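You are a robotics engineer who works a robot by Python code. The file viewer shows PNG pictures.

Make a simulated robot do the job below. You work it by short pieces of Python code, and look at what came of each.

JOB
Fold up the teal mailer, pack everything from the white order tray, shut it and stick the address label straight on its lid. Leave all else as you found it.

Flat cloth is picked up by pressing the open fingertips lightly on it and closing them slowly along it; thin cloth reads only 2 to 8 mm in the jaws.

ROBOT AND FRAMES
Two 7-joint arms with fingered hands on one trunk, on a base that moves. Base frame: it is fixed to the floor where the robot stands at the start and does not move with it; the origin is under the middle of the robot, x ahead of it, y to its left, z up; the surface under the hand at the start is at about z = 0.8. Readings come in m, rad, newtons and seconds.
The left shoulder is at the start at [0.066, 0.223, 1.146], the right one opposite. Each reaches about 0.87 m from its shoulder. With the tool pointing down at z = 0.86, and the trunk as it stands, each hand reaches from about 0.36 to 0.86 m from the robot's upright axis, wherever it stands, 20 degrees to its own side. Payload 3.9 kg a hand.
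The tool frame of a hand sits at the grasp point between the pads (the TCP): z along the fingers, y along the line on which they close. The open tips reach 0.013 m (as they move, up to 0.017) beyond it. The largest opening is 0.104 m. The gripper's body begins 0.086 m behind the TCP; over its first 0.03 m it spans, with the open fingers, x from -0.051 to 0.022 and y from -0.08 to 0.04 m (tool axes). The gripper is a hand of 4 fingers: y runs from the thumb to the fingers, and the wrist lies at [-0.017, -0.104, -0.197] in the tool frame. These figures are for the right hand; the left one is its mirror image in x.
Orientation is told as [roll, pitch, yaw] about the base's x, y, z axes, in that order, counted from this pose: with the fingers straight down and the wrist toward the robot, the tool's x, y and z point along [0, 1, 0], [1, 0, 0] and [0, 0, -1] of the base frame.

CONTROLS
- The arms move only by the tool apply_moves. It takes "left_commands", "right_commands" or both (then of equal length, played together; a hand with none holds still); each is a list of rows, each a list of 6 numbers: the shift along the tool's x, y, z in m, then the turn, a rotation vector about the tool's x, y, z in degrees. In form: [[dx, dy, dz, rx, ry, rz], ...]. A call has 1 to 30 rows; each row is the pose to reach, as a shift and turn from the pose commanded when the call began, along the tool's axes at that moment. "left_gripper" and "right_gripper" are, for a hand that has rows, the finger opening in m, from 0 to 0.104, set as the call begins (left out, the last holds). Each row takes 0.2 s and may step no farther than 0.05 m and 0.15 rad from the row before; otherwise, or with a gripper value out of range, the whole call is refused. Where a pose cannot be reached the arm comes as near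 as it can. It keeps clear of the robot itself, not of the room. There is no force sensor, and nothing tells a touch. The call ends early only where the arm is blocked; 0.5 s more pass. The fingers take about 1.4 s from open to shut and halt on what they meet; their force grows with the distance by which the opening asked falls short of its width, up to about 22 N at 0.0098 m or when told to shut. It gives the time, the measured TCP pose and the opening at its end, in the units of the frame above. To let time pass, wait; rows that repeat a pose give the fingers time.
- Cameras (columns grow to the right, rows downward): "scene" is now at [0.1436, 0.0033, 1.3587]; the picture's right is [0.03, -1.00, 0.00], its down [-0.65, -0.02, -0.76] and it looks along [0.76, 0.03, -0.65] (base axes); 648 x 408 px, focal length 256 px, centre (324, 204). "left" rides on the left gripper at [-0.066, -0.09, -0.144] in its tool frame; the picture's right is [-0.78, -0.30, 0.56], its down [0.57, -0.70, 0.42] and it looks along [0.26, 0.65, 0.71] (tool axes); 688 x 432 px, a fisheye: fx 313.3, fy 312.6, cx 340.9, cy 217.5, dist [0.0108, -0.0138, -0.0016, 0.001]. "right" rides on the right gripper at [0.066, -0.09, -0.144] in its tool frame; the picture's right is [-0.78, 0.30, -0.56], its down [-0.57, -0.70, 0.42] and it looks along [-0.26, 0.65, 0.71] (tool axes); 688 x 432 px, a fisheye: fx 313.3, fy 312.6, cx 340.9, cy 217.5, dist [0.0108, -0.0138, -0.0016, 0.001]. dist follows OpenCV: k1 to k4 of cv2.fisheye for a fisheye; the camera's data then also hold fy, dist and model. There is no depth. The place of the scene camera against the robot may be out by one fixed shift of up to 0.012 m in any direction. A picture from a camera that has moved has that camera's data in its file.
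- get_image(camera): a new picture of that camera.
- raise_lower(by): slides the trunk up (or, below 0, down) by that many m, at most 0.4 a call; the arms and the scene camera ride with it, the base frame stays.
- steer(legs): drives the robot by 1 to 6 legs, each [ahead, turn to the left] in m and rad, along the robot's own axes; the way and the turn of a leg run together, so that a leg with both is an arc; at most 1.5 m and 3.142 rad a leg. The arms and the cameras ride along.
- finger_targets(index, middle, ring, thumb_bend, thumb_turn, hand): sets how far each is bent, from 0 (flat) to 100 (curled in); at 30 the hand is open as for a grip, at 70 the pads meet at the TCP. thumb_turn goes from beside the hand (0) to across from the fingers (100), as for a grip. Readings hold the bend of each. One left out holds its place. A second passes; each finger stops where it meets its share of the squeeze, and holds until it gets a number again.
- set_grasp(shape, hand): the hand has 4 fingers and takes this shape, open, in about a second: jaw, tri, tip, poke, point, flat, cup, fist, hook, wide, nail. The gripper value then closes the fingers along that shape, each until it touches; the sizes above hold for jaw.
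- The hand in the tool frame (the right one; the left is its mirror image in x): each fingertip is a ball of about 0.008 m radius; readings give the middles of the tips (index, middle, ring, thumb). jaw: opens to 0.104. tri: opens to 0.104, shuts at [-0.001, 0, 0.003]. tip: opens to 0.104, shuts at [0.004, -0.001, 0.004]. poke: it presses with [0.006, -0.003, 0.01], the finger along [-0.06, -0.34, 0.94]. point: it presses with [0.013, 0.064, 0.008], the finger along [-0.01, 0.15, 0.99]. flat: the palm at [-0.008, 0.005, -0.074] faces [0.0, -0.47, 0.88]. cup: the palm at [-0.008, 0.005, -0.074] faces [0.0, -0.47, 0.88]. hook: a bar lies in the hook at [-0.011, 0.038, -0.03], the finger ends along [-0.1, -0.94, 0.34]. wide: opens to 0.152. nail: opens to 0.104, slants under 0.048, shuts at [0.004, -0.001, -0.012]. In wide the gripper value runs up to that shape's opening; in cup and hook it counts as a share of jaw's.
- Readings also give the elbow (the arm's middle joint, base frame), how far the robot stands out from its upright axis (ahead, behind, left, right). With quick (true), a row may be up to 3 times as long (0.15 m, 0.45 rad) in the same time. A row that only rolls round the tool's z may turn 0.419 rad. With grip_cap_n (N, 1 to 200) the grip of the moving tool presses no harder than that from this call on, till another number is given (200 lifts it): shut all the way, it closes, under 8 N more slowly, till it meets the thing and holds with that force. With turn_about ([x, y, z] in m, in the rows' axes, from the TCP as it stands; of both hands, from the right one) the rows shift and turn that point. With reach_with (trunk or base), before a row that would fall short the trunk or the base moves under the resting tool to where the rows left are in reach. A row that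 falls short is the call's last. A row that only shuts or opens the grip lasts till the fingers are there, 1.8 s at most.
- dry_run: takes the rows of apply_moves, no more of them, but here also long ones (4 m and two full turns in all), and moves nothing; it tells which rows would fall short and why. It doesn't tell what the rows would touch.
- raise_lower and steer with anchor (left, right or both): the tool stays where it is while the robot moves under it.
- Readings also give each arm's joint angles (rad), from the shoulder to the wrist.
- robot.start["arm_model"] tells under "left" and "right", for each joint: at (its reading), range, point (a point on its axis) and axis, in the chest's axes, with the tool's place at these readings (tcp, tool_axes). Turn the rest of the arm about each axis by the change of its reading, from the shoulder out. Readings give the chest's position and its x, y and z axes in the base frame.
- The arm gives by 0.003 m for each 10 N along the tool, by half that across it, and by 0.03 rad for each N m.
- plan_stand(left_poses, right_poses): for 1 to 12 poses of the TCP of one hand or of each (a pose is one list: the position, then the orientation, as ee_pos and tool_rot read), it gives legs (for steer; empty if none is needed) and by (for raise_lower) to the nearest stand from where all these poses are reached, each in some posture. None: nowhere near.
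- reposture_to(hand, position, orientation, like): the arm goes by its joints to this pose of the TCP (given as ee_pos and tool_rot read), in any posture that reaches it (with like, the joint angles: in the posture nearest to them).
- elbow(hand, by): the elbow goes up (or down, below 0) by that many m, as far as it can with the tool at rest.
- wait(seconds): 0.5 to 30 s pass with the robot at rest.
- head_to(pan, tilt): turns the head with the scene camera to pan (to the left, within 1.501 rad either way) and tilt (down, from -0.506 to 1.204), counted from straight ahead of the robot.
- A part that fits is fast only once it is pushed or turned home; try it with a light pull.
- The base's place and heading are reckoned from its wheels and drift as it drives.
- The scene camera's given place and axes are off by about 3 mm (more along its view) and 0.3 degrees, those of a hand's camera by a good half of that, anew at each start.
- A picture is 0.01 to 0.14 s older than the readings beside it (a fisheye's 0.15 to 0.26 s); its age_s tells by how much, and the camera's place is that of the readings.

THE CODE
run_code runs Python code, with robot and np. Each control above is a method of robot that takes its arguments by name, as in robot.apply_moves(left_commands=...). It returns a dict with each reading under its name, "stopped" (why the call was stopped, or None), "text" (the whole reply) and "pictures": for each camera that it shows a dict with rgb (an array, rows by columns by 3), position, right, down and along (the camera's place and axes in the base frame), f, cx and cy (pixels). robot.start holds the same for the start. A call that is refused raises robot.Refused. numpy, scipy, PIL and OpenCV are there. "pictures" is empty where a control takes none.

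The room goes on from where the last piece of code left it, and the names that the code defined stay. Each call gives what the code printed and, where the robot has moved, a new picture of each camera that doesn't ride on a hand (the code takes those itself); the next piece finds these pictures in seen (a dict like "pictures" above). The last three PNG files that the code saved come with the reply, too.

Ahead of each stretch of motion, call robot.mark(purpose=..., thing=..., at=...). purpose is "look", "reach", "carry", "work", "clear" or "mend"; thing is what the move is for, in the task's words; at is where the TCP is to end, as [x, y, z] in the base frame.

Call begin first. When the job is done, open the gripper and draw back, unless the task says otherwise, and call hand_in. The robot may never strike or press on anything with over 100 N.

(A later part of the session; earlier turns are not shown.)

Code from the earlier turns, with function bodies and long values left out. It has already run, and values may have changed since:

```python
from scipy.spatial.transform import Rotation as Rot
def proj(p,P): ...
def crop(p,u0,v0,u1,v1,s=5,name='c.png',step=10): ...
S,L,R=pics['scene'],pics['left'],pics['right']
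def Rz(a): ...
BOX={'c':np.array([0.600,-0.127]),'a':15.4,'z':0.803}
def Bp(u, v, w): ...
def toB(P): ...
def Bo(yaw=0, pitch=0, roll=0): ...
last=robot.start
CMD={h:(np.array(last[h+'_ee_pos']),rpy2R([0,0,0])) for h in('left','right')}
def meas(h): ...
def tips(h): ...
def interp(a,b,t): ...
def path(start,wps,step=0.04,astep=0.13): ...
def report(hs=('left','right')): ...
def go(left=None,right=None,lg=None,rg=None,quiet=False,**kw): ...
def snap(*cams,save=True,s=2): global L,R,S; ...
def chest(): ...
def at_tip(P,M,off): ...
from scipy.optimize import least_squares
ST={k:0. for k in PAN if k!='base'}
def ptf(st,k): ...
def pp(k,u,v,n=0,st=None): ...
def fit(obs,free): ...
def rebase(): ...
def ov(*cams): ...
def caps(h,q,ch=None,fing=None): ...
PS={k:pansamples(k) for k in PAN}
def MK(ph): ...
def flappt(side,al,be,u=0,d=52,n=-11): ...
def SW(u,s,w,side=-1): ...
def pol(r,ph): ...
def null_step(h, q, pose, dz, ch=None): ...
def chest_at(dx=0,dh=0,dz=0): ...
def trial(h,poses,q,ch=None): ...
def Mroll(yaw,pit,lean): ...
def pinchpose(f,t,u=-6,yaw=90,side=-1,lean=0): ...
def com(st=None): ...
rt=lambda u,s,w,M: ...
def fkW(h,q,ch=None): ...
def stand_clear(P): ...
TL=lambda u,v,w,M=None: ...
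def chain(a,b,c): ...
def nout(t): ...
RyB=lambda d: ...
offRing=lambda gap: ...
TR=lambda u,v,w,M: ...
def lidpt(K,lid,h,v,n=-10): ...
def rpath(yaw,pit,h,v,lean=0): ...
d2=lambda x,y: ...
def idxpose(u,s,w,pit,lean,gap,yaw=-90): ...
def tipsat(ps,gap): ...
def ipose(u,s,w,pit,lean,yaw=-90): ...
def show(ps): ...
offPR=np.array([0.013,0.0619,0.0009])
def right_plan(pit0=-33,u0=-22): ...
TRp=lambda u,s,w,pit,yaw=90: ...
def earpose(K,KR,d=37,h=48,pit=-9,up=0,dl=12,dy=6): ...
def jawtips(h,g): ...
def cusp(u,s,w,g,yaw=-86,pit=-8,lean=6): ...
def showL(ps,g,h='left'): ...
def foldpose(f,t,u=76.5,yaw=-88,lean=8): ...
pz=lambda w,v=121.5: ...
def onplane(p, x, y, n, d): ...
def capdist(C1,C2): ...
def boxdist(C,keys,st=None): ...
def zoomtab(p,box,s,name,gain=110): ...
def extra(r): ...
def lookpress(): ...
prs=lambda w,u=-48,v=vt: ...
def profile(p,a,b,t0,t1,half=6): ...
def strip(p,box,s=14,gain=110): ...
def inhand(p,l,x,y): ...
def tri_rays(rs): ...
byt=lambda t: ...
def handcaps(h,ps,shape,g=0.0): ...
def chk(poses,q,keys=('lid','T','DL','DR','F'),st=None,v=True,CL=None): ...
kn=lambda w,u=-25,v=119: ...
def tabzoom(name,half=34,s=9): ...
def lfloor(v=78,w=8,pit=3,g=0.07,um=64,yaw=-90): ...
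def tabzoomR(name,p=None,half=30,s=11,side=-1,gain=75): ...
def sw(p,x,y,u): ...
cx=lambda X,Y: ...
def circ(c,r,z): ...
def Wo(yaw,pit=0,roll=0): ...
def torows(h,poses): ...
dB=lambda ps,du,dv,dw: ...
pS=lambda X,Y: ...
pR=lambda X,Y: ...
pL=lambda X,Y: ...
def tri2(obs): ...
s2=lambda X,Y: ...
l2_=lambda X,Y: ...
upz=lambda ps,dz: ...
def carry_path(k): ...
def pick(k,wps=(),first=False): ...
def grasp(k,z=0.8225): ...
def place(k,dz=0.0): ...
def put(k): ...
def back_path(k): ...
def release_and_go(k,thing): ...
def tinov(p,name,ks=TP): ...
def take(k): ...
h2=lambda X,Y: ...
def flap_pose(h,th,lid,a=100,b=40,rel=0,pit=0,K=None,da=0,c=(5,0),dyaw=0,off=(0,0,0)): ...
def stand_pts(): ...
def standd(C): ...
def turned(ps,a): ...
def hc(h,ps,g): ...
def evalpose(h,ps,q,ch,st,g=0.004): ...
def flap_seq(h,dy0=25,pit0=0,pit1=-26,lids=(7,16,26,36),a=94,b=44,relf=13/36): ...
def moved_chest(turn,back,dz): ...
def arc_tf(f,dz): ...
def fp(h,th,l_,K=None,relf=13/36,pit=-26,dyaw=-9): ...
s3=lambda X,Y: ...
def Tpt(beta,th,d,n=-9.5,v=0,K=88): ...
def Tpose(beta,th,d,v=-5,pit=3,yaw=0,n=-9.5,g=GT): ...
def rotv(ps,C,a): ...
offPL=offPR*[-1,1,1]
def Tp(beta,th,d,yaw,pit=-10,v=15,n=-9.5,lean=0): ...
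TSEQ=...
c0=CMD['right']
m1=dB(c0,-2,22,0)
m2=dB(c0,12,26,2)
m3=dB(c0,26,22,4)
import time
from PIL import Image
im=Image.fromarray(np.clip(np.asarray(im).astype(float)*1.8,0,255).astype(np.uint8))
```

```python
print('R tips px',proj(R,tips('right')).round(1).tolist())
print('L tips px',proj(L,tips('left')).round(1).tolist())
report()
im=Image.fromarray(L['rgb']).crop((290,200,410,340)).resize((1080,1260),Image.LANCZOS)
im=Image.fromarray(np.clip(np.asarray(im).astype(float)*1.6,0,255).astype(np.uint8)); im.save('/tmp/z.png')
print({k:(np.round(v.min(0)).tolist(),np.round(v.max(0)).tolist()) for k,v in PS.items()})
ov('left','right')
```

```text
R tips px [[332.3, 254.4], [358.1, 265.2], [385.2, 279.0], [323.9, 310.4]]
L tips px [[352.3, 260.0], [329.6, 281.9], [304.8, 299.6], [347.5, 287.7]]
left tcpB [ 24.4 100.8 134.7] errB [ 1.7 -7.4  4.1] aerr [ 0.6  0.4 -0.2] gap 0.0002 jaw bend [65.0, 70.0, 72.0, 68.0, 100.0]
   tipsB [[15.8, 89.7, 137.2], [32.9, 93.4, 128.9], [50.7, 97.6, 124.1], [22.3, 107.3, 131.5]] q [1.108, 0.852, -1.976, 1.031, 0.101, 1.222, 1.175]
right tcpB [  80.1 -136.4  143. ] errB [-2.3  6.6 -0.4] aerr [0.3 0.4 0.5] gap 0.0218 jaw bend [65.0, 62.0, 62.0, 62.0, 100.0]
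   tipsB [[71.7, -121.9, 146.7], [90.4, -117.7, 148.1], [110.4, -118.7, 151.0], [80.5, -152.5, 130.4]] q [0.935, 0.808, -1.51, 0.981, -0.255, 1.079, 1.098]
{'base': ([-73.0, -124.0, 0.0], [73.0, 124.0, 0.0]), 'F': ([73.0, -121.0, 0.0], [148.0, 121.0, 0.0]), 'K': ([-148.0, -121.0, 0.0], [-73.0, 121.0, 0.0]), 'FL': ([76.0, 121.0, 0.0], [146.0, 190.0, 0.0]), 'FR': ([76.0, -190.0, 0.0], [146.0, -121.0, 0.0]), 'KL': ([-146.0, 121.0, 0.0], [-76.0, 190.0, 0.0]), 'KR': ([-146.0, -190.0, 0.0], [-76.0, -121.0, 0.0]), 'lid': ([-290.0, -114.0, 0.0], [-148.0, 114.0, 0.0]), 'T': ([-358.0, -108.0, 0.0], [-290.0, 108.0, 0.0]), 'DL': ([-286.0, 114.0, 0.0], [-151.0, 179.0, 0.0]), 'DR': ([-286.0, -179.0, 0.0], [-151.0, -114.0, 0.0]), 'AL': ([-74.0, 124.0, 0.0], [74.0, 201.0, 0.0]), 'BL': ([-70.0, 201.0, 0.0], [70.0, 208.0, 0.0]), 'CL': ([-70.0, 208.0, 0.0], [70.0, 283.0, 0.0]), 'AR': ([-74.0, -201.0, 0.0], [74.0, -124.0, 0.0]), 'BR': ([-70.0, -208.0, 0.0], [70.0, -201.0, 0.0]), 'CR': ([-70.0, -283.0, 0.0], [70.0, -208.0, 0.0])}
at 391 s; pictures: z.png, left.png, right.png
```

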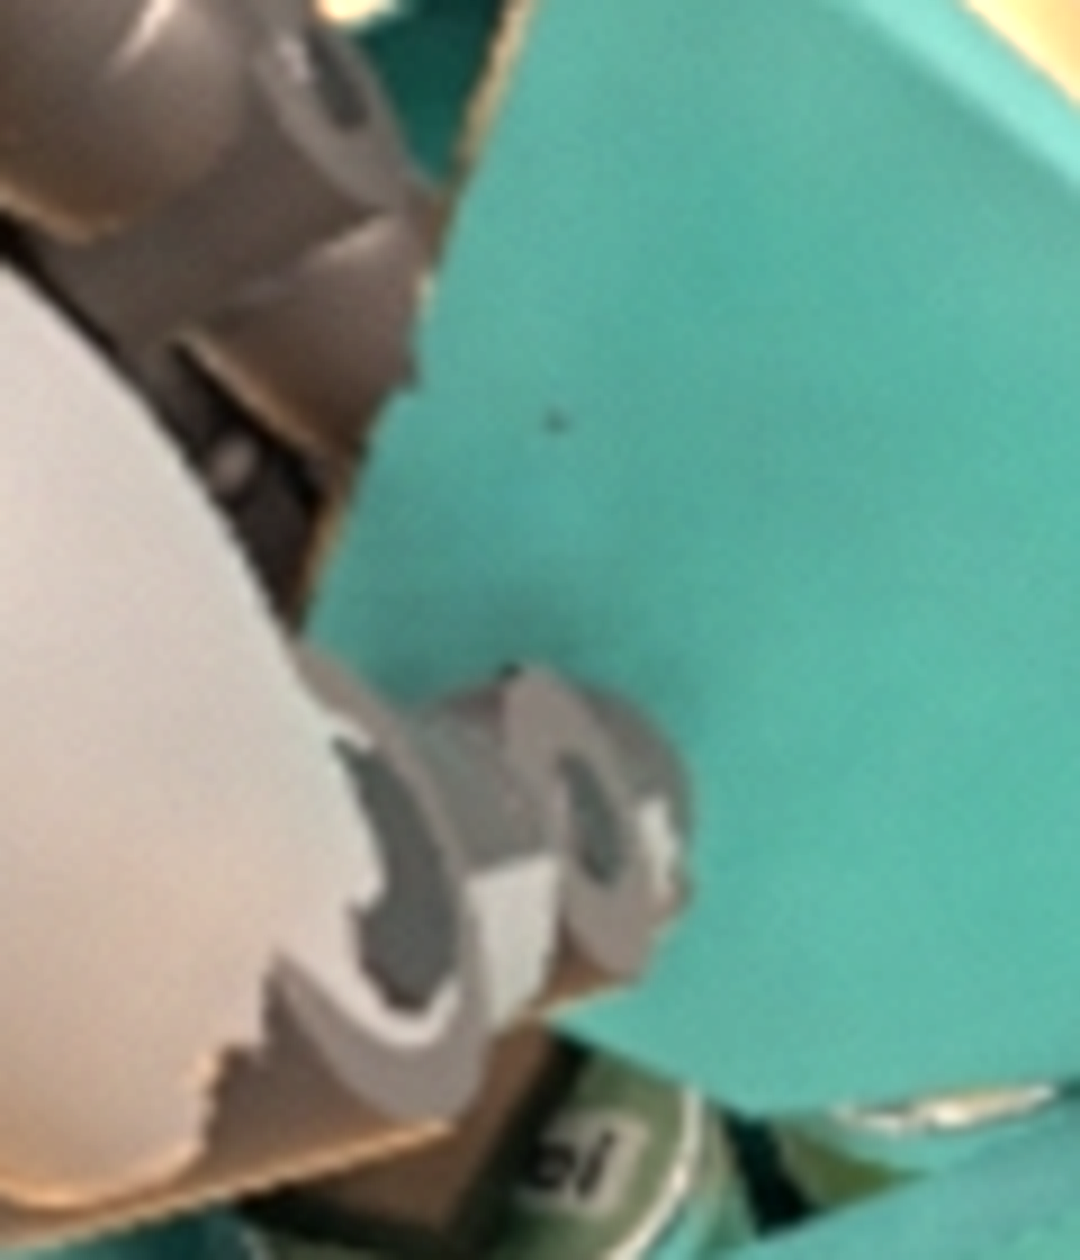

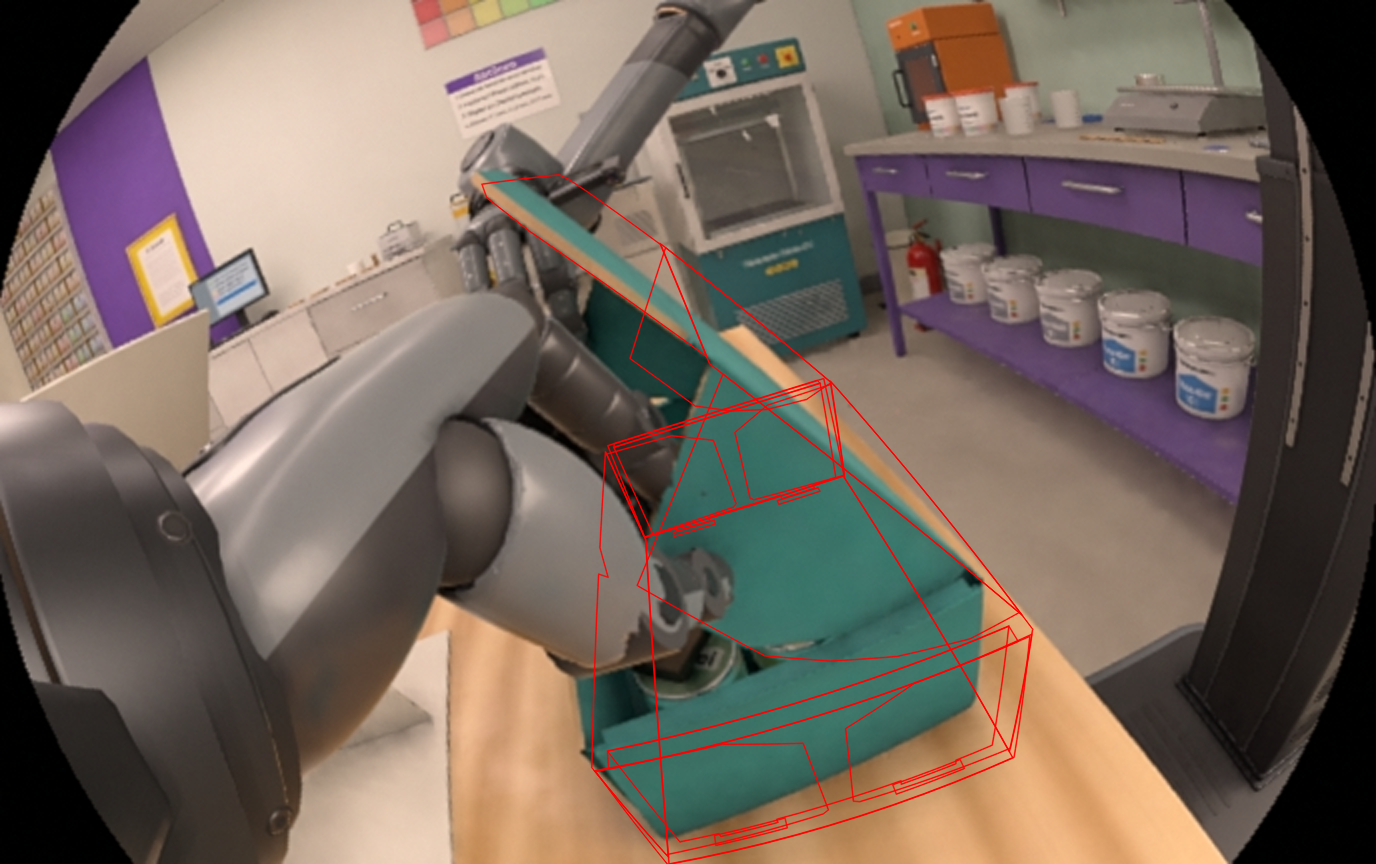

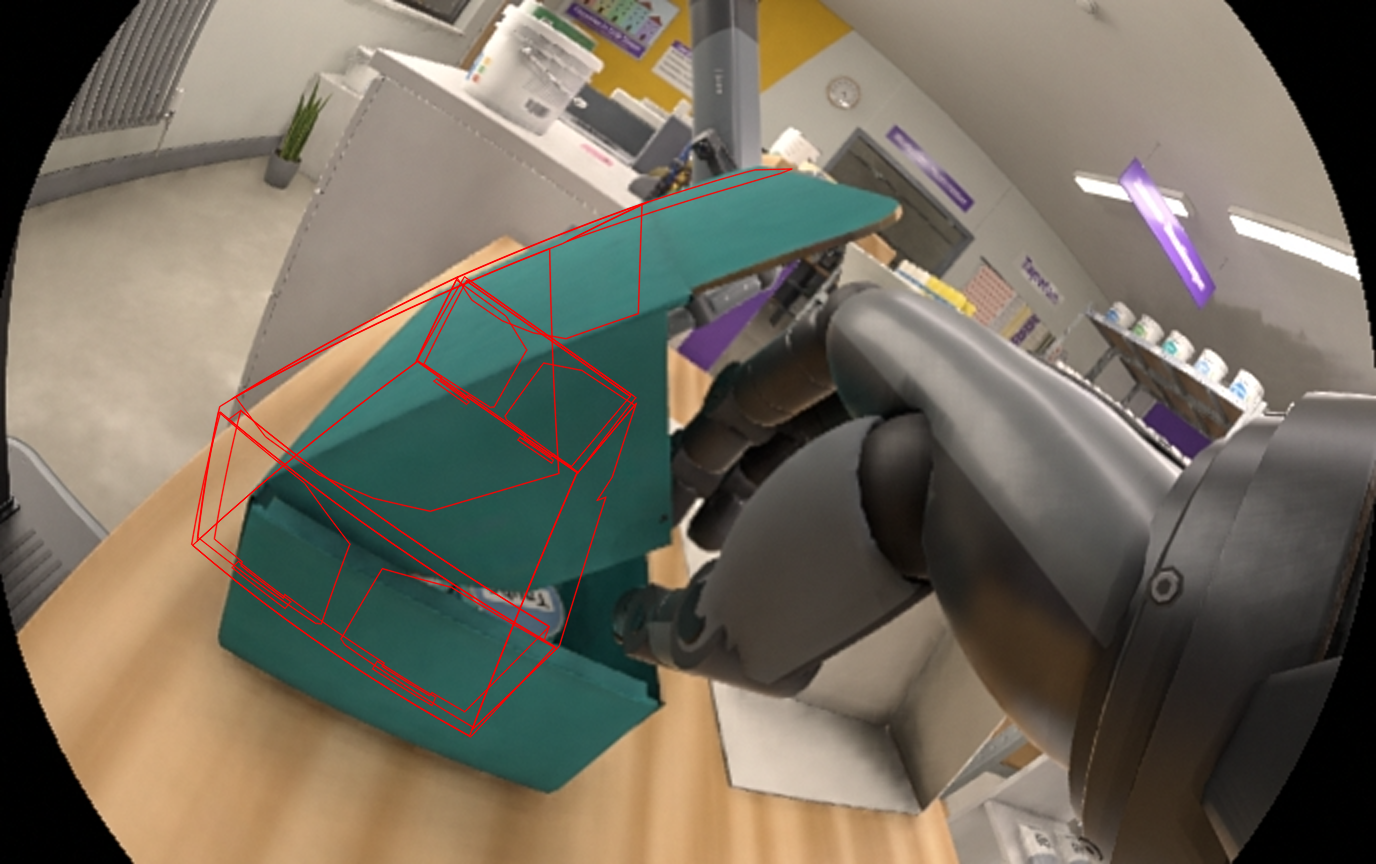

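```python
tg=dB(CMD['right'],-2,14,0)
robot.mark(purpose='mend',thing='teal mailer, right dust flap',at=tg[0].round(3).tolist())
go(right=path(CMD['right'],[tg],step=0.005),rg=0.04)
report(['left'])
time.sleep(0.3); snap('left','right')
Image.fromarray(L['rgb']).resize((1376,864),Image.LANCZOS).save('/tmp/l.png')
Image.fromarray(R['rgb']).resize((1376,864),Image.LANCZOS).save('/tmp/r.png')
print(last['right_fingertips'])
```

```text
right tcpB [  79.8 -129.2  144.9] errB [-0.6 -0.1  1.5] aerr [0.1 0.1 0. ] gap 0.0387 jaw bend [59.0, 55.0, 54.0, 56.0, 100.0]
   tipsB [[70.7, -107.5, 152.4], [90.2, -102.0, 152.6], [111.4, -102.9, 156.6], [80.6, -153.7, 129.8]] q [0.941, 0.805, -1.508, 0.997, -0.26, 1.052, 1.112]
left tcpB [ 22.  105.5 133. ] errB [-0.7 -2.7  2.4] aerr [ 0.4  0.4 -0.2] gap 0.0002 jaw bend [67.0, 71.0, 72.0, 68.0, 100.0]
   tipsB [[14.4, 97.2, 135.0], [31.2, 99.3, 126.6], [48.3, 102.2, 122.5], [20.0, 113.3, 127.5]] q [1.105, 0.857, -1.976, 1.028, 0.103, 1.23, 1.169]
[[0.0085, 0.0229, 0.0034], [-0.0111, 0.0275, 0.0047], [-0.0321, 0.0282, -0.0003], [-0.0004, -0.0287, 0.0025]]
at 392 s; pictures: scene, right.png, l.png, r.png
```

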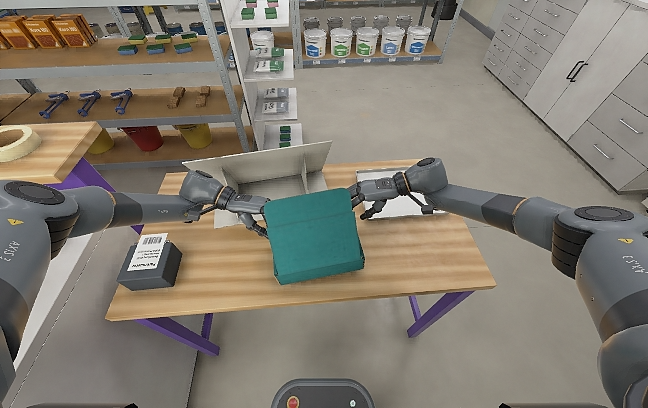

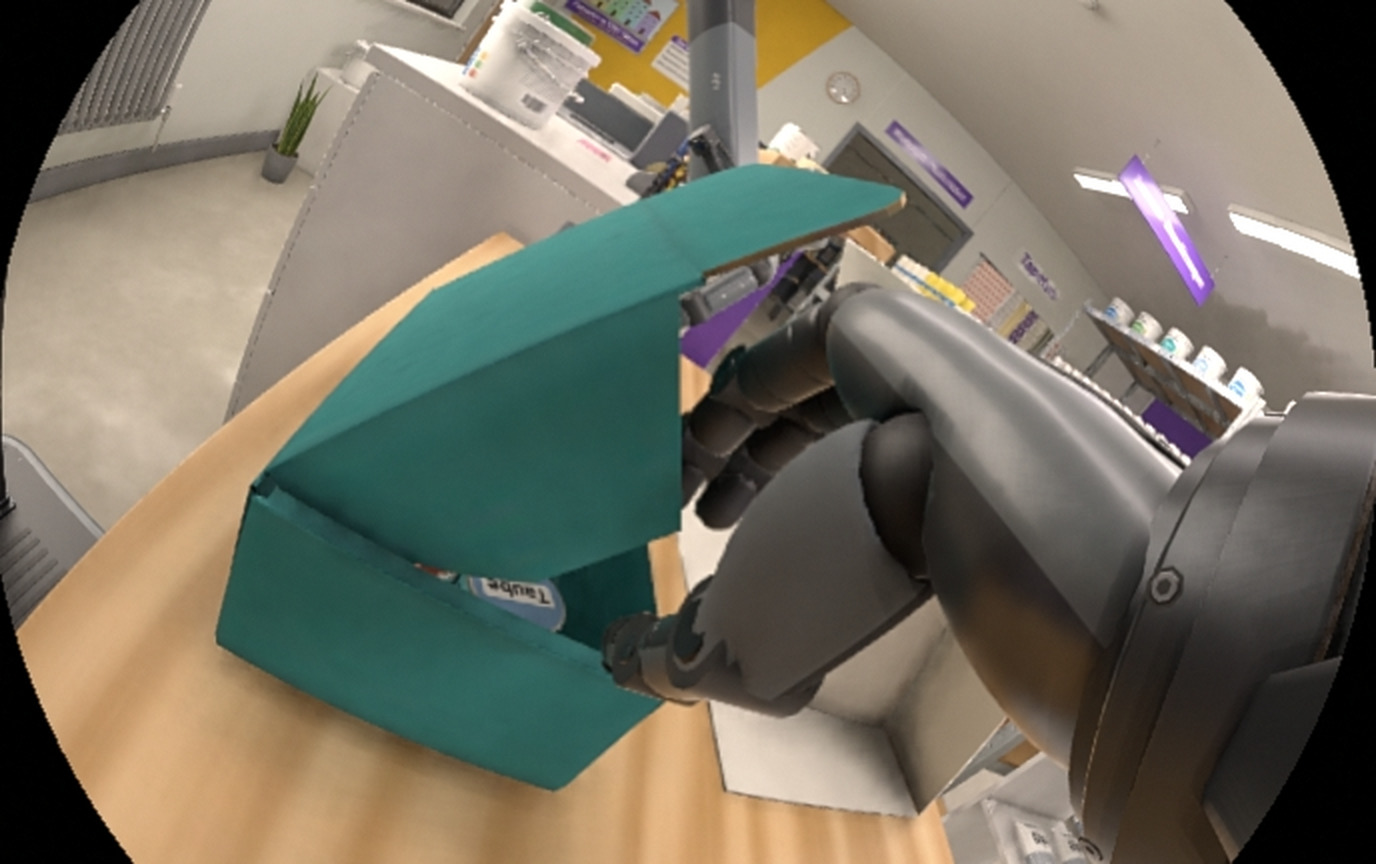

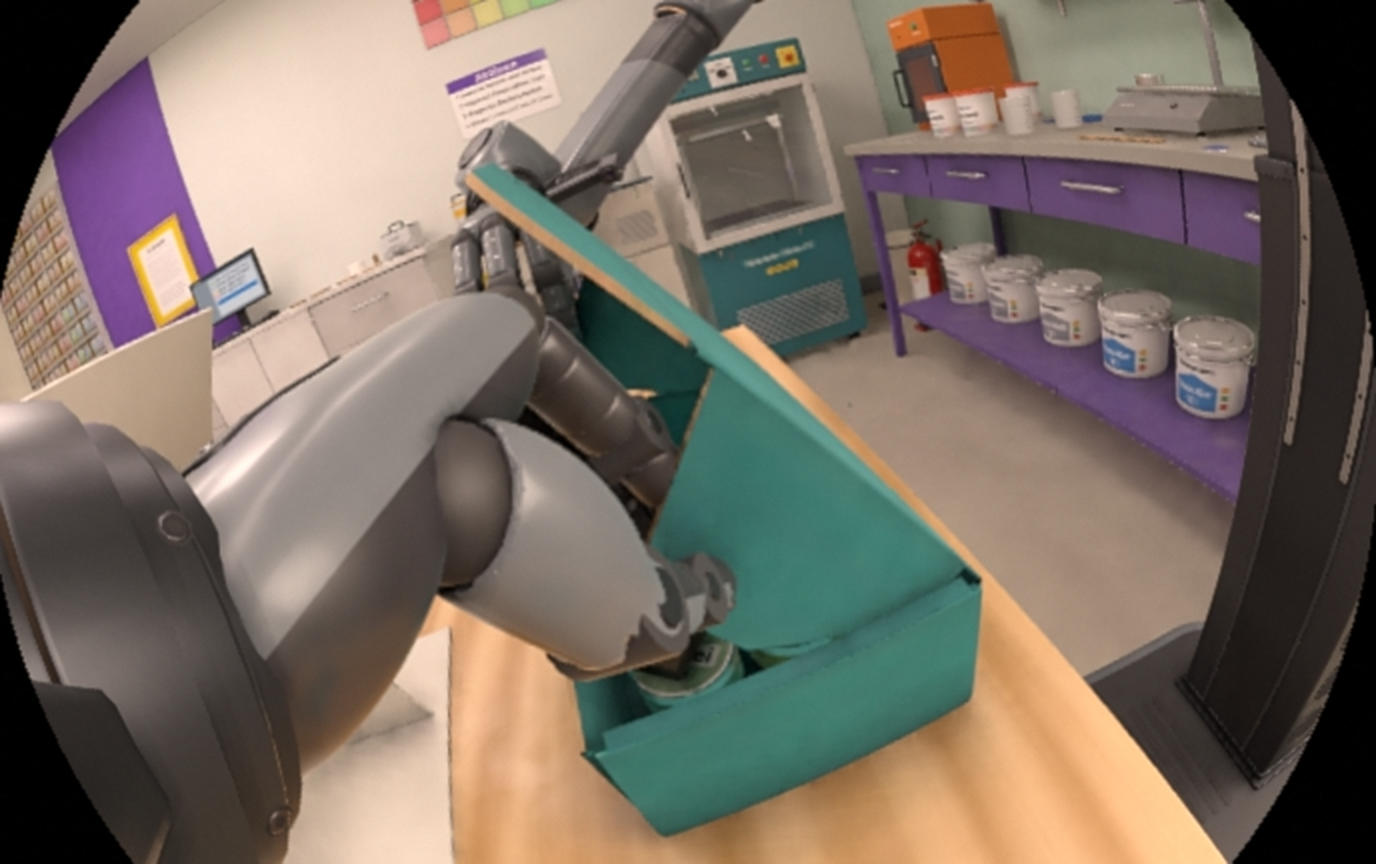

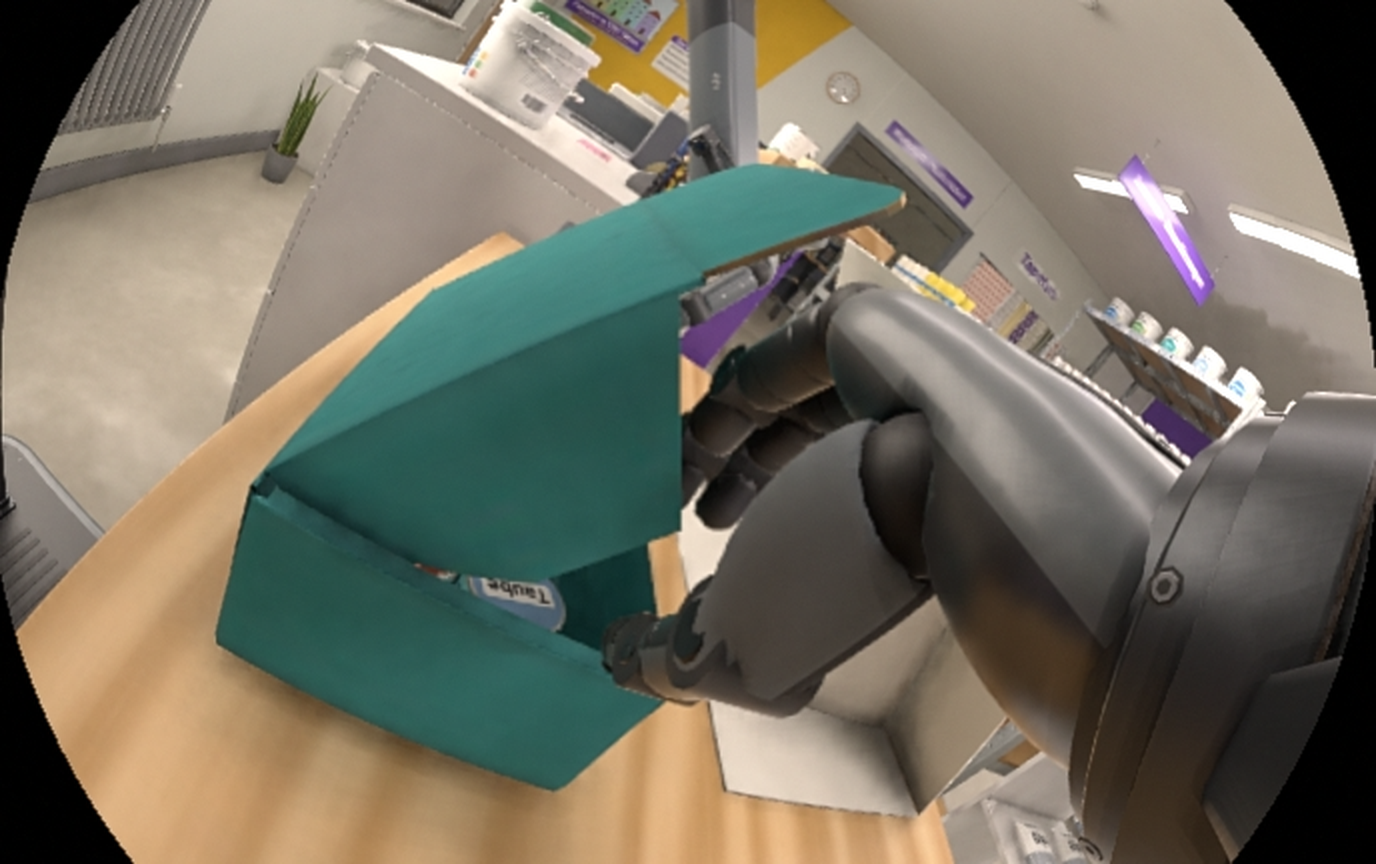

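```python
obs=[(R,(217,642),'base',(-73.4,-124.5)),(R,(560,790),'base',(73.4,-124.5)),(R,(250,487),'K',(-148.5,-121)),(R,(702,273),'lid',(-290,-113.5)),
(R,(640,202),'lid',(-290,113.5)),(R,(435,288),'K',(-148.5,117)),(R,(681,528),'DR',(-261,-179)),
(L,(662,835),'base',(73.4,124.5)),(L,(973,700),'base',(-73.4,124.5)),(L,(980,580),'K',(-148.5,121)),(L,(692,346),'lid',(-290,113.5))]
fit(obs,['du','dv','da','K','lid','DR','dw','pit','rol'])
ov('left','right','scene')
def toPan(k,P,st=None):
    M,t=ptf(st or ST,k); return (np.asarray(P)-t)@M
print('right tips in DR',toPan('DR',toB(tips('right'))).round(1))
print('left tips in DL',toPan('DL',toB(tips('left'))).round(1))
```

```text
{'du': 22.1, 'dv': -20.4, 'da': 9.0, 'K': 87.6, 'lid': 35.5, 'DR': 84.5, 'dw': 10.0, 'pit': -0.0, 'rol': -4.5} res [1.3 1.2 1.7 2.3 0.8 1.9 1.  0.8 2.6 1.6 1.5]
right tips in DR [[-259.  -172.8   14.7]
 [-270.3 -189.1   18.6]
 [-284.7 -204.9   15.7]
 [-238.4 -193.5  -28.8]]
left tips in DL [[-245.5  155.1    0.6]
 [-247.7  173.6   -2.1]
 [-253.8  190.2   -5. ]
 [-244.6  163.   -16.3]]
at 392 s; pictures: left.png, right.png, scene.png
```

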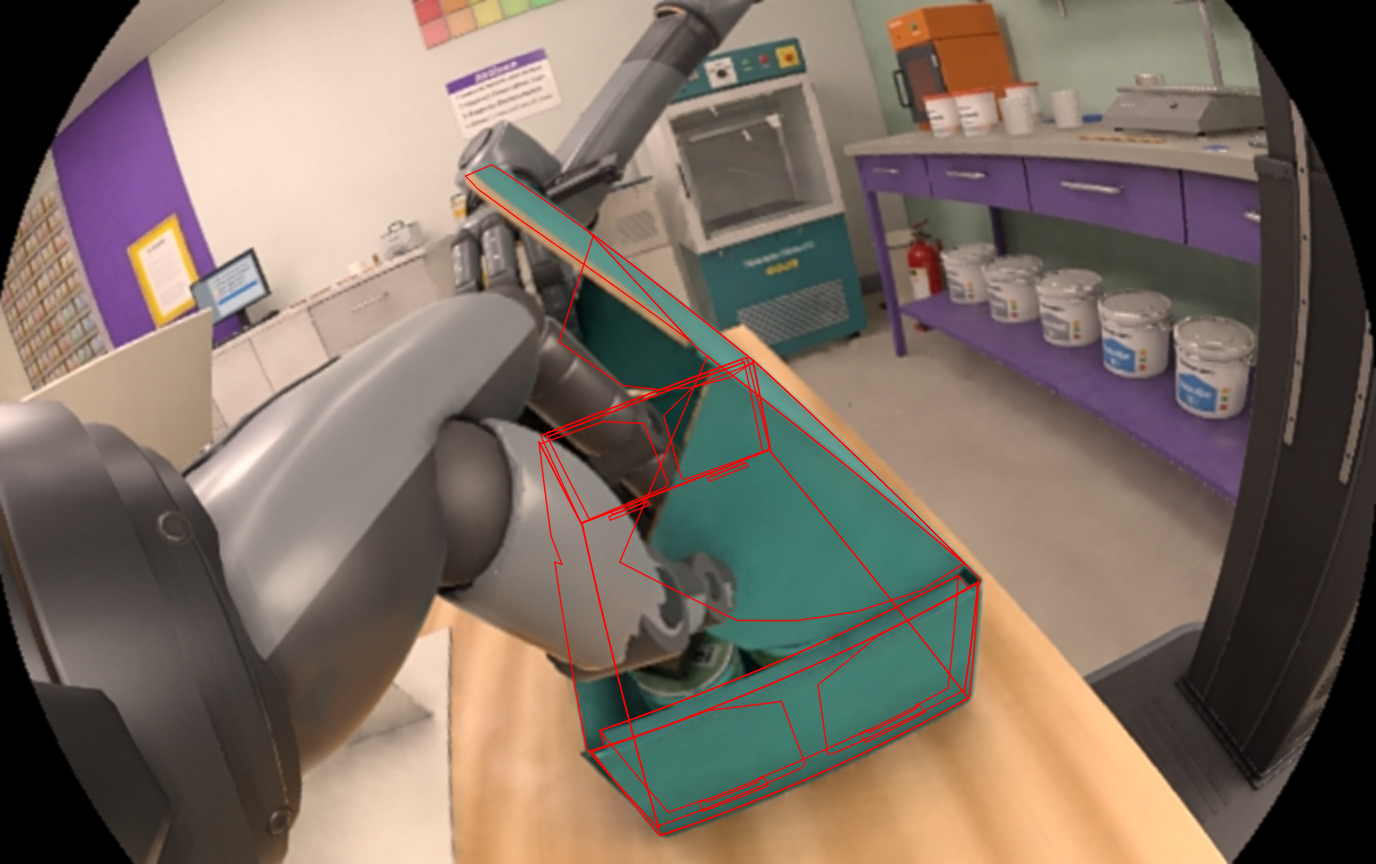

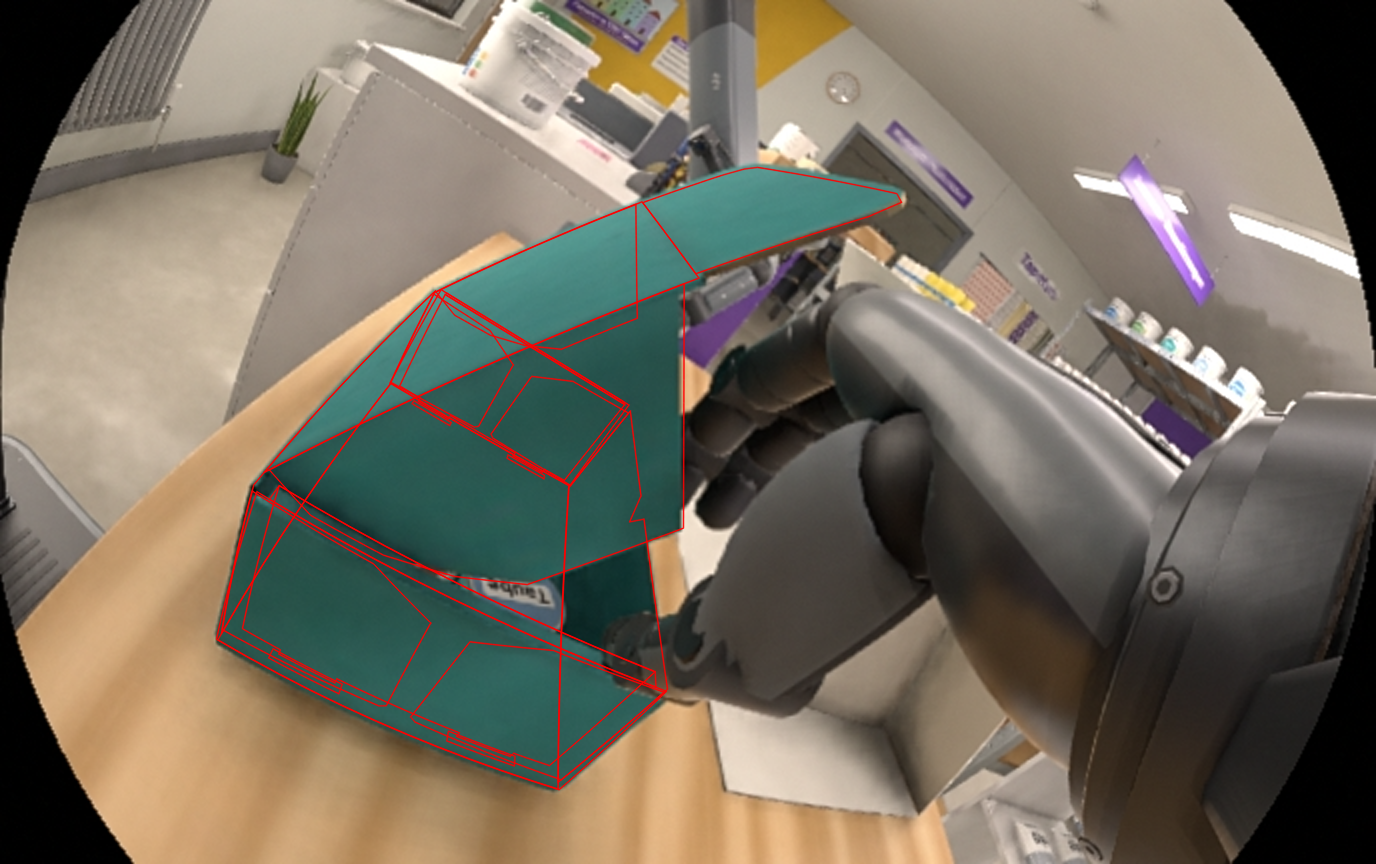

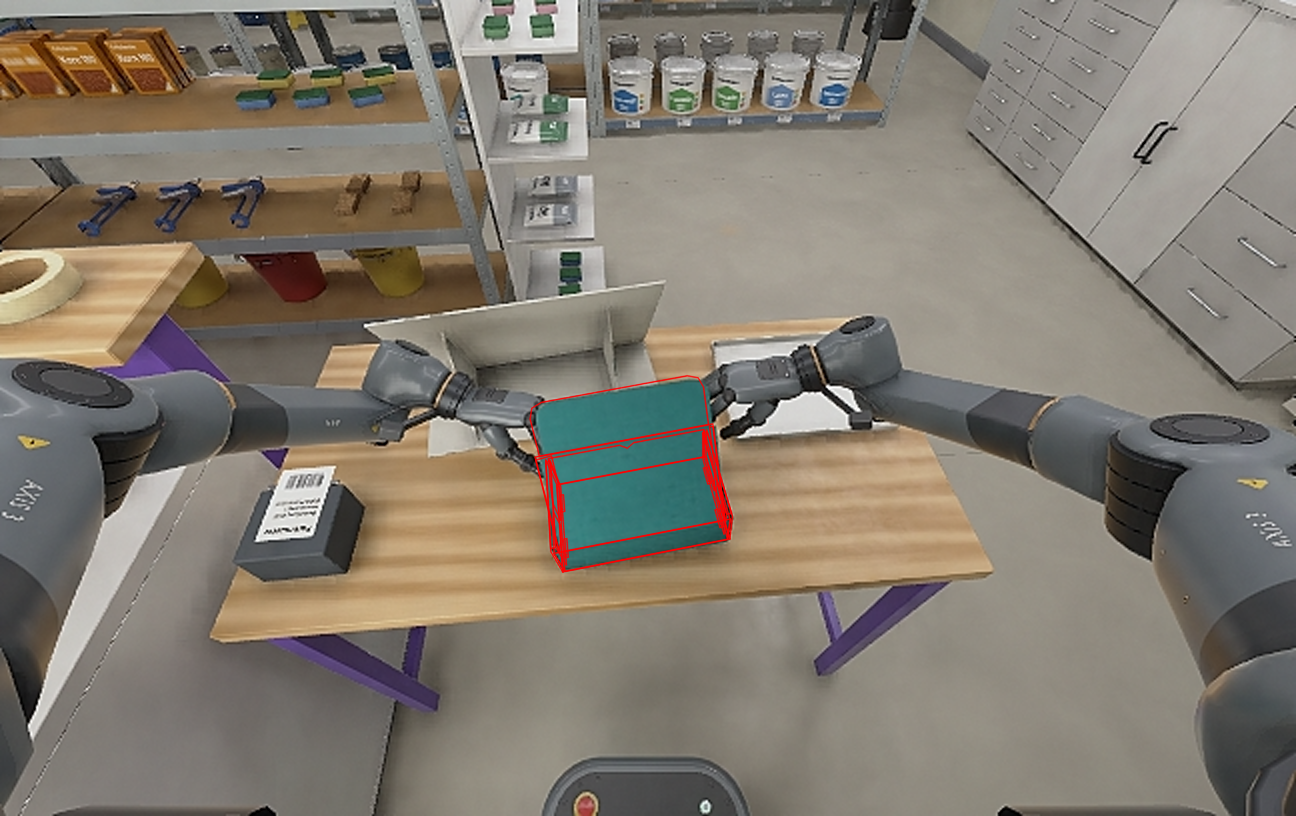

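```python
rebase()
ST['DL']=90
print(ST)
print('left tips in DL',toPan('DL',toB(tips('left'))).round(1))
report()
stL={**ST,'dw':0,'rol':0,'dv':0}
# where does the pinched point go when the box is level (pivot about left bottom edge)?
pin=toB(tips('left'))[[0,3]].mean(0); loc=toPan('DL',pin)
print('pivot now',pp('base',0,124.5),'level',pp('base',0,124.5,st=stL))
print('pin',pin,'level',pp('DL',*loc,st=stL))
keys=['lid','T','DR','AR','BR','F']
for d in [(0,0,0),(10,0,0),(20,0,0),(30,0,0),(32,-15,0),(34,-30,0),(34,-50,0),(34,-70,10)]:
    ps=dB(meas('right'),*d); C=hc('right',ps,0.04); o,q=trial('right',[ps],np.array(last['right_joint angles'])); C2=caps('right',q)
    print(d,boxdist(C,keys),boxdist(C,keys,stL),boxdist(C2,keys),standd({**C,**C2}),o.round(3))
```

```text
{'c': array([ 0.62457669, -0.18442154]), 'a': 16.049643139861317, 'z': 0.8035}
{'F': 87.80214118273224, 'K': 87.60070073172017, 'FL': 90, 'FR': 90, 'KL': 90, 'KR': 90, 'lid': 35.520115715860044, 'T': 1.285787692287649, 'DL': 90, 'DR': 84.49170862048868, 'AL': 90, 'BL': 82, 'CL': 98, 'AR': 90, 'BR': 85, 'CR': 95, 'du': 0.0, 'dv': 0.0, 'dw': 10.008689127482105, 'da': 0.0, 'pit': -0.01564892708302264, 'rol': -4.510980232620199}
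left tips in DL [[-245.5  154.6    6.3]
 [-247.7  173.3    6.3]
 [-253.8  190.2    5.7]
 [-244.6  164.8   -9.2]]
left tcpB [ 19.7 124.3 133. ] errB [-1.1 -2.6  2.4] aerr [ 0.4  0.4 -0.2] gap 0.0002 jaw bend [67.0, 71.0, 72.0, 68.0, 100.0]
   tipsB [[10.9, 117.4, 135.0], [27.7, 116.8, 126.6], [45.1, 117.0, 122.5], [18.9, 132.4, 127.5]] q [1.105, 0.857, -1.976, 1.028, 0.103, 1.23, 1.169]
right tcpB [  40.  -116.5  144.9] errB [-0.6  0.   1.5] aerr [0.1 0.1 0. ] gap 0.0387 jaw bend [59.0, 55.0, 54.0, 56.0, 100.0]
   tipsB [[34.4, -93.6, 152.4], [54.5, -91.3, 152.6], [75.3, -95.4, 156.6], [36.9, -140.8, 129.8]] q [0.941, 0.805, -1.508, 0.997, -0.26, 1.052, 1.112]
pivot now [2.67442736e-03 1.24114334e+02 2.16746474e-01] level [  0.  124.5   0. ]
pin [ 14.87563998 124.87302738 131.21977608] level [ 14.87306009 114.95325601 130.6569028 ]
(0, 0, 0) (7, 'dI', 'DR') (3, 'pI', 'T') (24, 'palmI', 'T') (148, 'palmR') [[3.725 0.    0.956 1.003]]
(10, 0, 0) (11, 'dI', 'DR') (11, 'pI', 'T') (29, 'palmI', 'T') (139, 'palmR') [[2.589 0.    0.902 0.937]]
(20, 0, 0) (16, 'dI', 'DR') (17, 'pI', 'T') (34, 'palmI', 'T') (130, 'palmR') [[1.262 0.    0.831 0.866]]
(30, 0, 0) (23, 'dI', 'DR') (26, 'pI', 'T') (40, 'palmI', 'T') (121, 'palmR') [[-0.299  0.     0.752  0.787]]
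(32, -15, 0) (18, 'dI', 'DR') (28, 'dI', 'DR') (52, 'palmI', 'T') (126, 'palmR') [[-2.827  0.     0.696  0.731]]
(34, -30, 0) (21, 'dI', 'DR') (27, 'dI', 'DR') (65, 'palmI', 'T') (131, 'pR') [[-5.579  0.     0.632  0.667]]
(34, -50, 0) (33, 'dI', 'DR') (32, 'dI', 'DR') (82, 'palmI', 'DR') (139, 'pR') [[-9.076  0.     0.558  0.593]]
(34, -70, 10) (50, 'dI', 'DR') (49, 'dI', 'DR') (99, 'palmI', 'T') (147, 'pR') [[-11.671   0.      0.529   0.563]]
at 392 s; pictures: none, as the robot has not moved
```

```python
print(TSEQ, offPR, offPL)
STt=dict(ST); ST.update(dw=0,rol=0,pit=0)
def TpH(h,beta,th,d,yaw,pit=-10,v=15,n=-9.5,lean=0):
    if h=='right': return Tp(beta,th,d,yaw,pit,v,n,lean)
    return at_tip(Bp(*Tpt(beta,th,d,n,-v)),Mroll(-yaw,pit,lean),offPL)
def evalseq(h,seq,q,**kw):
    for b,th,d,y in seq:
        ps=TpH(h,b,th,d,y,**kw); o,q=trial(h,[ps],q)
        st={**ST,'K':88,'lid':b+2,'T':th}
        C=handcaps(h,ps,'point'); C2=caps(h,q); Cn={k:v for k,v in C.items() if k!='dI'}
        print((b,th,d,y),o.round(2)[0],boxdist({'dI':C['dI']},['F'],st),boxdist(Cn,['lid','T','F'],st),boxdist(C2,['lid','T','F'],st),standd({**C,**C2}))
    return q
print('right'); evalseq('right',TSEQ,np.array(last['right_joint angles']))
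print('left'); evalseq('left',TSEQ,np.array(last['left_joint angles']))
ST.update(STt)
```

```text
[(34, 0, 60, 55), (40, 5, 60, 57), (44, 20, 58, 62), (44, 40, 55, 70), (45, 60, 52, 78), (46, 80, 48, 86), (48, 103, 45, 94), (56, 104, 45, 95), (62, 104, 45, 96), (67, 101, 45, 97)] [0.013  0.0619 0.0009] [-0.013   0.0619  0.0009]
right
(34, 0, 60, 55) [79.19  0.    0.59  1.83] (170, 'dI', 'F') (20, 'pR', 'T') (49, 'palmR', 'T') (177, 'palmR')
(40, 5, 60, 57) [75.77  0.    0.68  1.7 ] (151, 'dI', 'F') (22, 'pR', 'T') (52, 'palmR', 'T') (150, 'palmR')
(44, 20, 58, 62) [69.07  0.    0.79  1.51] (127, 'dI', 'F') (24, 'pM', 'T') (55, 'palmR', 'T') (121, 'palmR')
(44, 40, 55, 70) [53.01  0.    0.87  1.32] (108, 'dI', 'F') (23, 't2', 'T') (59, 'palmR', 'T') (105, 'palmR')
(45, 60, 52, 78) [33.75  0.    0.89  1.11] (87, 'dI', 'F') (18, 't2', 'T') (59, 'palmI', 'T') (98, 'palmR')
(46, 80, 48, 86) [19.61  0.    0.89  0.92] (69, 'dI', 'F') (13, 't2', 'T') (50, 'palmI', 'T') (101, 'palmR')
(48, 103, 45, 94) [7.42 0.   0.69 0.72] (54, 'dI', 'F') (9, 't2', 'T') (35, 'palmI', 'T') (95, 'wrist')
(56, 104, 45, 95) [1.14 0.   0.47 0.5 ] (33, 'dI', 'F') (7, 't2', 'T') (29, 'palmI', 'T') (88, 'wrist')
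(62, 104, 45, 96) [-8.06  0.    0.13  0.16] (18, 'dI', 'F') (5, 't2', 'T') (25, 'palmI', 'T') (86, 'wrist')
(67, 101, 45, 97) [-7.59  0.08  0.    0.39] (6, 'dI', 'F') (5, 't2', 'T') (44, 'palmI', 'T') (80, 'wrist')
left
(34, 0, 60, 55) [54.05  0.    0.34  2.17] (170, 'dI', 'F') (20, 'pR', 'T') (49, 'palmR', 'T') (172, 'palmR')
(40, 5, 60, 57) [53.06  0.    0.46  2.05] (151, 'dI', 'F') (22, 'pR', 'T') (52, 'palmR', 'T') (145, 'palmR')
(44, 20, 58, 62) [50.53  0.    0.59  1.88] (127, 'dI', 'F') (24, 'pM', 'T') (55, 'palmR', 'T') (116, 'palmR')
(44, 40, 55, 70) [46.46  0.    0.59  1.72] (108, 'dI', 'F') (24, 't2', 'T') (59, 'palmR', 'T') (100, 'palmR')
(45, 60, 52, 78) [42.04  0.    0.59  1.56] (87, 'dI', 'F') (18, 't2', 'T') (59, 'palmI', 'T') (94, 'palmR')
(46, 80, 48, 86) [37.88  0.    0.58  1.41] (69, 'dI', 'F') (13, 't2', 'T') (50, 'palmI', 'T') (83, 'wrist')
(48, 103, 45, 94) [29.92  0.    0.57  1.27] (54, 'dI', 'F') (9, 't2', 'T') (35, 'palmI', 'T') (70, 'wrist')
(56, 104, 45, 95) [26.17  0.    0.57  1.16] (33, 'dI', 'F') (6, 't2', 'T') (29, 'palmI', 'T') (58, 'wrist')
(62, 104, 45, 96) [23.03  0.    0.57  1.07] (18, 'dI', 'F') (5, 't2', 'T') (25, 'palmI', 'T') (48, 'wrist')
(67, 101, 45, 97) [19.83  0.    0.56  0.98] (6, 'dI', 'F') (5, 't2', 'T') (24, 'palmI', 'T') (40, 'wrist')
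at 392 s; pictures: none, as the robot has not moved
```

```python
STt=dict(ST); ST.update(dw=0,rol=0,pit=0)
cp,cM=chest(); print(cp)
propL=at_tip(Bp(38,106,83),Bo(-75,-30),offPL)
for name,ch in [('now',(cp,cM)),('down4',(cp-[0,0,.04],cM)),('down8',(cp-[0,0,.08],cM)),('down12',(cp-[0,0,.12],cM)),('fwd4',(cp+cM[:,0]*0.04,cM)),('turn8',(cp,Rz(8)@cM)),('turn8 fwd3',(cp+cM[:,0]*0.03,Rz(8)@cM))]:
    o,q=trial('right',[Tp(*s) for s in TSEQ],np.array(last['right_joint angles']),ch)
    ol,ql=trial('left',[CMD['left'],propL],np.array(last['left_joint angles']),ch)
    print(name,'R min',o.min(0).round(2),'maxerr',o[:,1].max().round(3),'L',ol.round(2).tolist(), standd(caps('left',ql,ch)))
ST.update(STt)
```

```text
[ 0.1248 -0.2555  1.3396]
now R min [-8.06  0.    0.    0.16] maxerr 0.081 L [[-3.54, 0.0, 0.59, 1.02], [4.71, 0.0, 1.01, 1.4]] (142, 'palmR')
down4 R min [-4.46  0.    0.33  0.36] maxerr 0.0 L [[-0.42, 0.0, 0.6, 1.16], [5.55, 0.0, 0.96, 1.55]] (142, 'palmR')
down8 R min [1.59 0.   0.58 0.62] maxerr 0.0 L [[2.24, 0.0, 0.61, 1.27], [6.69, 0.0, 0.84, 1.68]] (142, 'palmR')
down12 R min [4.95 0.   0.61 0.76] maxerr 0.0 L [[4.62, 0.0, 0.62, 1.36], [8.3, 0.0, 0.73, 1.79]] (142, 'palmR')
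fwd4 R min [4.   0.   0.49 0.64] maxerr 0.0 L [[0.99, 0.0, 0.6, 1.25], [2.35, 0.0, 0.96, 1.55]] (142, 'palmR')
turn8 R min [0.52 0.   0.53 0.56] maxerr 0.0 L [[-7.74, 0.0, 0.56, 0.78], [9.07, 0.0, 0.96, 1.25]] (142, 'palmR')
turn8 fwd3 R min [7.4  0.   0.46 0.84] maxerr 0.0 L [[-2.02, 0.0, 0.58, 1.01], [7.02, 0.0, 0.98, 1.38]] (142, 'palmR')
at 392 s; pictures: none, as the robot has not moved
```

```python
def rotz(ps,C,a): Rm=Rz(a); return (Rm@(ps[0]-C)+C,Rm@ps[1])
def ypl(M):
    f=lambda x: Rot.from_matrix(Mroll(*x).T@M).as_rotvec()
    y0=np.degrees(np.arctan2(M[1,1],M[0,1]))-BOX['a']
    return least_squares(f,[y0,-20,0]).x.round(1)
print(ypl(CMD['right'][1]),ypl(CMD['left'][1]))
r0=CMD['right']; tipI=tips('right')[0]
w1=dB(rotz(r0,tipI,-4),14,0,0)
w2=dB(rotz(r0,tipI,-9),30,-4,0)
w3=dB(rotz(r0,tipI,-16),36,-35,0)
w4=dB(rotz(r0,tipI,-25),32,-80,25)
pr=path(r0,[w1,w2,w3,w4],step=0.016)
q=np.array(last['right_joint angles'])
for ps in pr:
    o,q=trial('right',[ps],q); C=hc('right',ps,0.04); C2=caps('right',q)
    print(toB(ps[0]).round(),boxdist(C,keys),boxdist(C,keys,stL),boxdist(C2,keys),boxdist(C2,keys,stL),o.round(2)[0])
```

```text
[ 83.1 -26.7   2. ] [-102.2  -22.2   22.5]
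[  53. -117.  143.] (13, 'dI', 'DR') (13, 'pI', 'T') (30, 'palmI', 'T') (10, 'palmI', 'T') [6.62 0.   0.97 1.  ]
[  67. -121.  143.] (21, 'dI', 'DR') (24, 'pI', 'T') (40, 'palmI', 'T') (21, 'palmI', 'T') [9.91 0.   0.98 1.01]
[  69. -137.  143.] (20, 'dI', 'DR') (28, 'dI', 'DR') (52, 'palmI', 'T') (32, 'palmI', 'T') [12.64  0.    1.02  1.05]
[  70. -152.  143.] (27, 'dI', 'DR') (29, 'dI', 'DR') (65, 'palmI', 'T') (45, 'palmI', 'T') [15.61  0.    1.05  1.08]
[  68. -163.  150.] (33, 'dI', 'DR') (35, 'dI', 'DR') (73, 'palmI', 'T') (53, 'palmI', 'T') [18.21  0.    1.1   1.14]
[  66. -175.  156.] (42, 'dI', 'DR') (43, 'dI', 'DR') (81, 'palmI', 'T') (62, 'palmI', 'T') [20.65  0.    1.15  1.19]
[  64. -186.  162.] (52, 'dI', 'DR') (52, 'dI', 'DR') (90, 'palmI', 'T') (72, 'palmI', 'T') [22.97  0.    1.2   1.23]
[  62. -197.  168.] (63, 'dI', 'DR') (63, 'dI', 'DR') (100, 'palmI', 'T') (82, 'palmI', 'T') [25.15  0.    1.22  1.27]
at 392 s; pictures: none, as the robot has not moved
```

```python
l0=CMD['left']
pr1=path(r0,[w1,w2],step=0.009)
pl1=[l0]+path(l0,[dB(l0,1,-11.5,1.5)],step=0.004)
print(len(pr1),len(pl1))
robot.mark(purpose='mend',thing='teal mailer, right dust flap',at=w2[0].round(3).tolist())
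go(left=pl1,right=pr1)
time.sleep(0.3); snap('left','right')
ST.update(dw=0,rol=0,pit=0)
ov('left','right')
```

```text
4 4
left tcpB [ 21.2 114.2 132.6] errB [-0.5 -1.2  0.5] aerr [ 0.7  0.3 -0.3] gap 0.0002 jaw bend [67.0, 71.0, 72.0, 67.0, 100.0]
   tipsB [[12.4, 107.2, 134.5], [29.3, 105.5, 125.6], [46.7, 106.9, 122.1], [20.5, 122.3, 127.1]] q [1.11, 0.841, -1.972, 1.026, 0.101, 1.215, 1.182]
right tcpB [  66.6 -120.1  144.2] errB [-0.4  1.1  0.8] aerr [ 0.1 -0.1 -0.1] gap 0.0397 jaw bend [55.0, 55.0, 54.0, 56.0, 100.0]
   tipsB [[66.1, -92.8, 152.9], [84.9, -97.5, 151.9], [104.8, -104.9, 156.0], [59.8, -143.7, 129.1]] q [0.911, 0.815, -1.464, 1.026, -0.227, 0.911, 1.155]
at 393 s; pictures: scene, left.png, right.png
```

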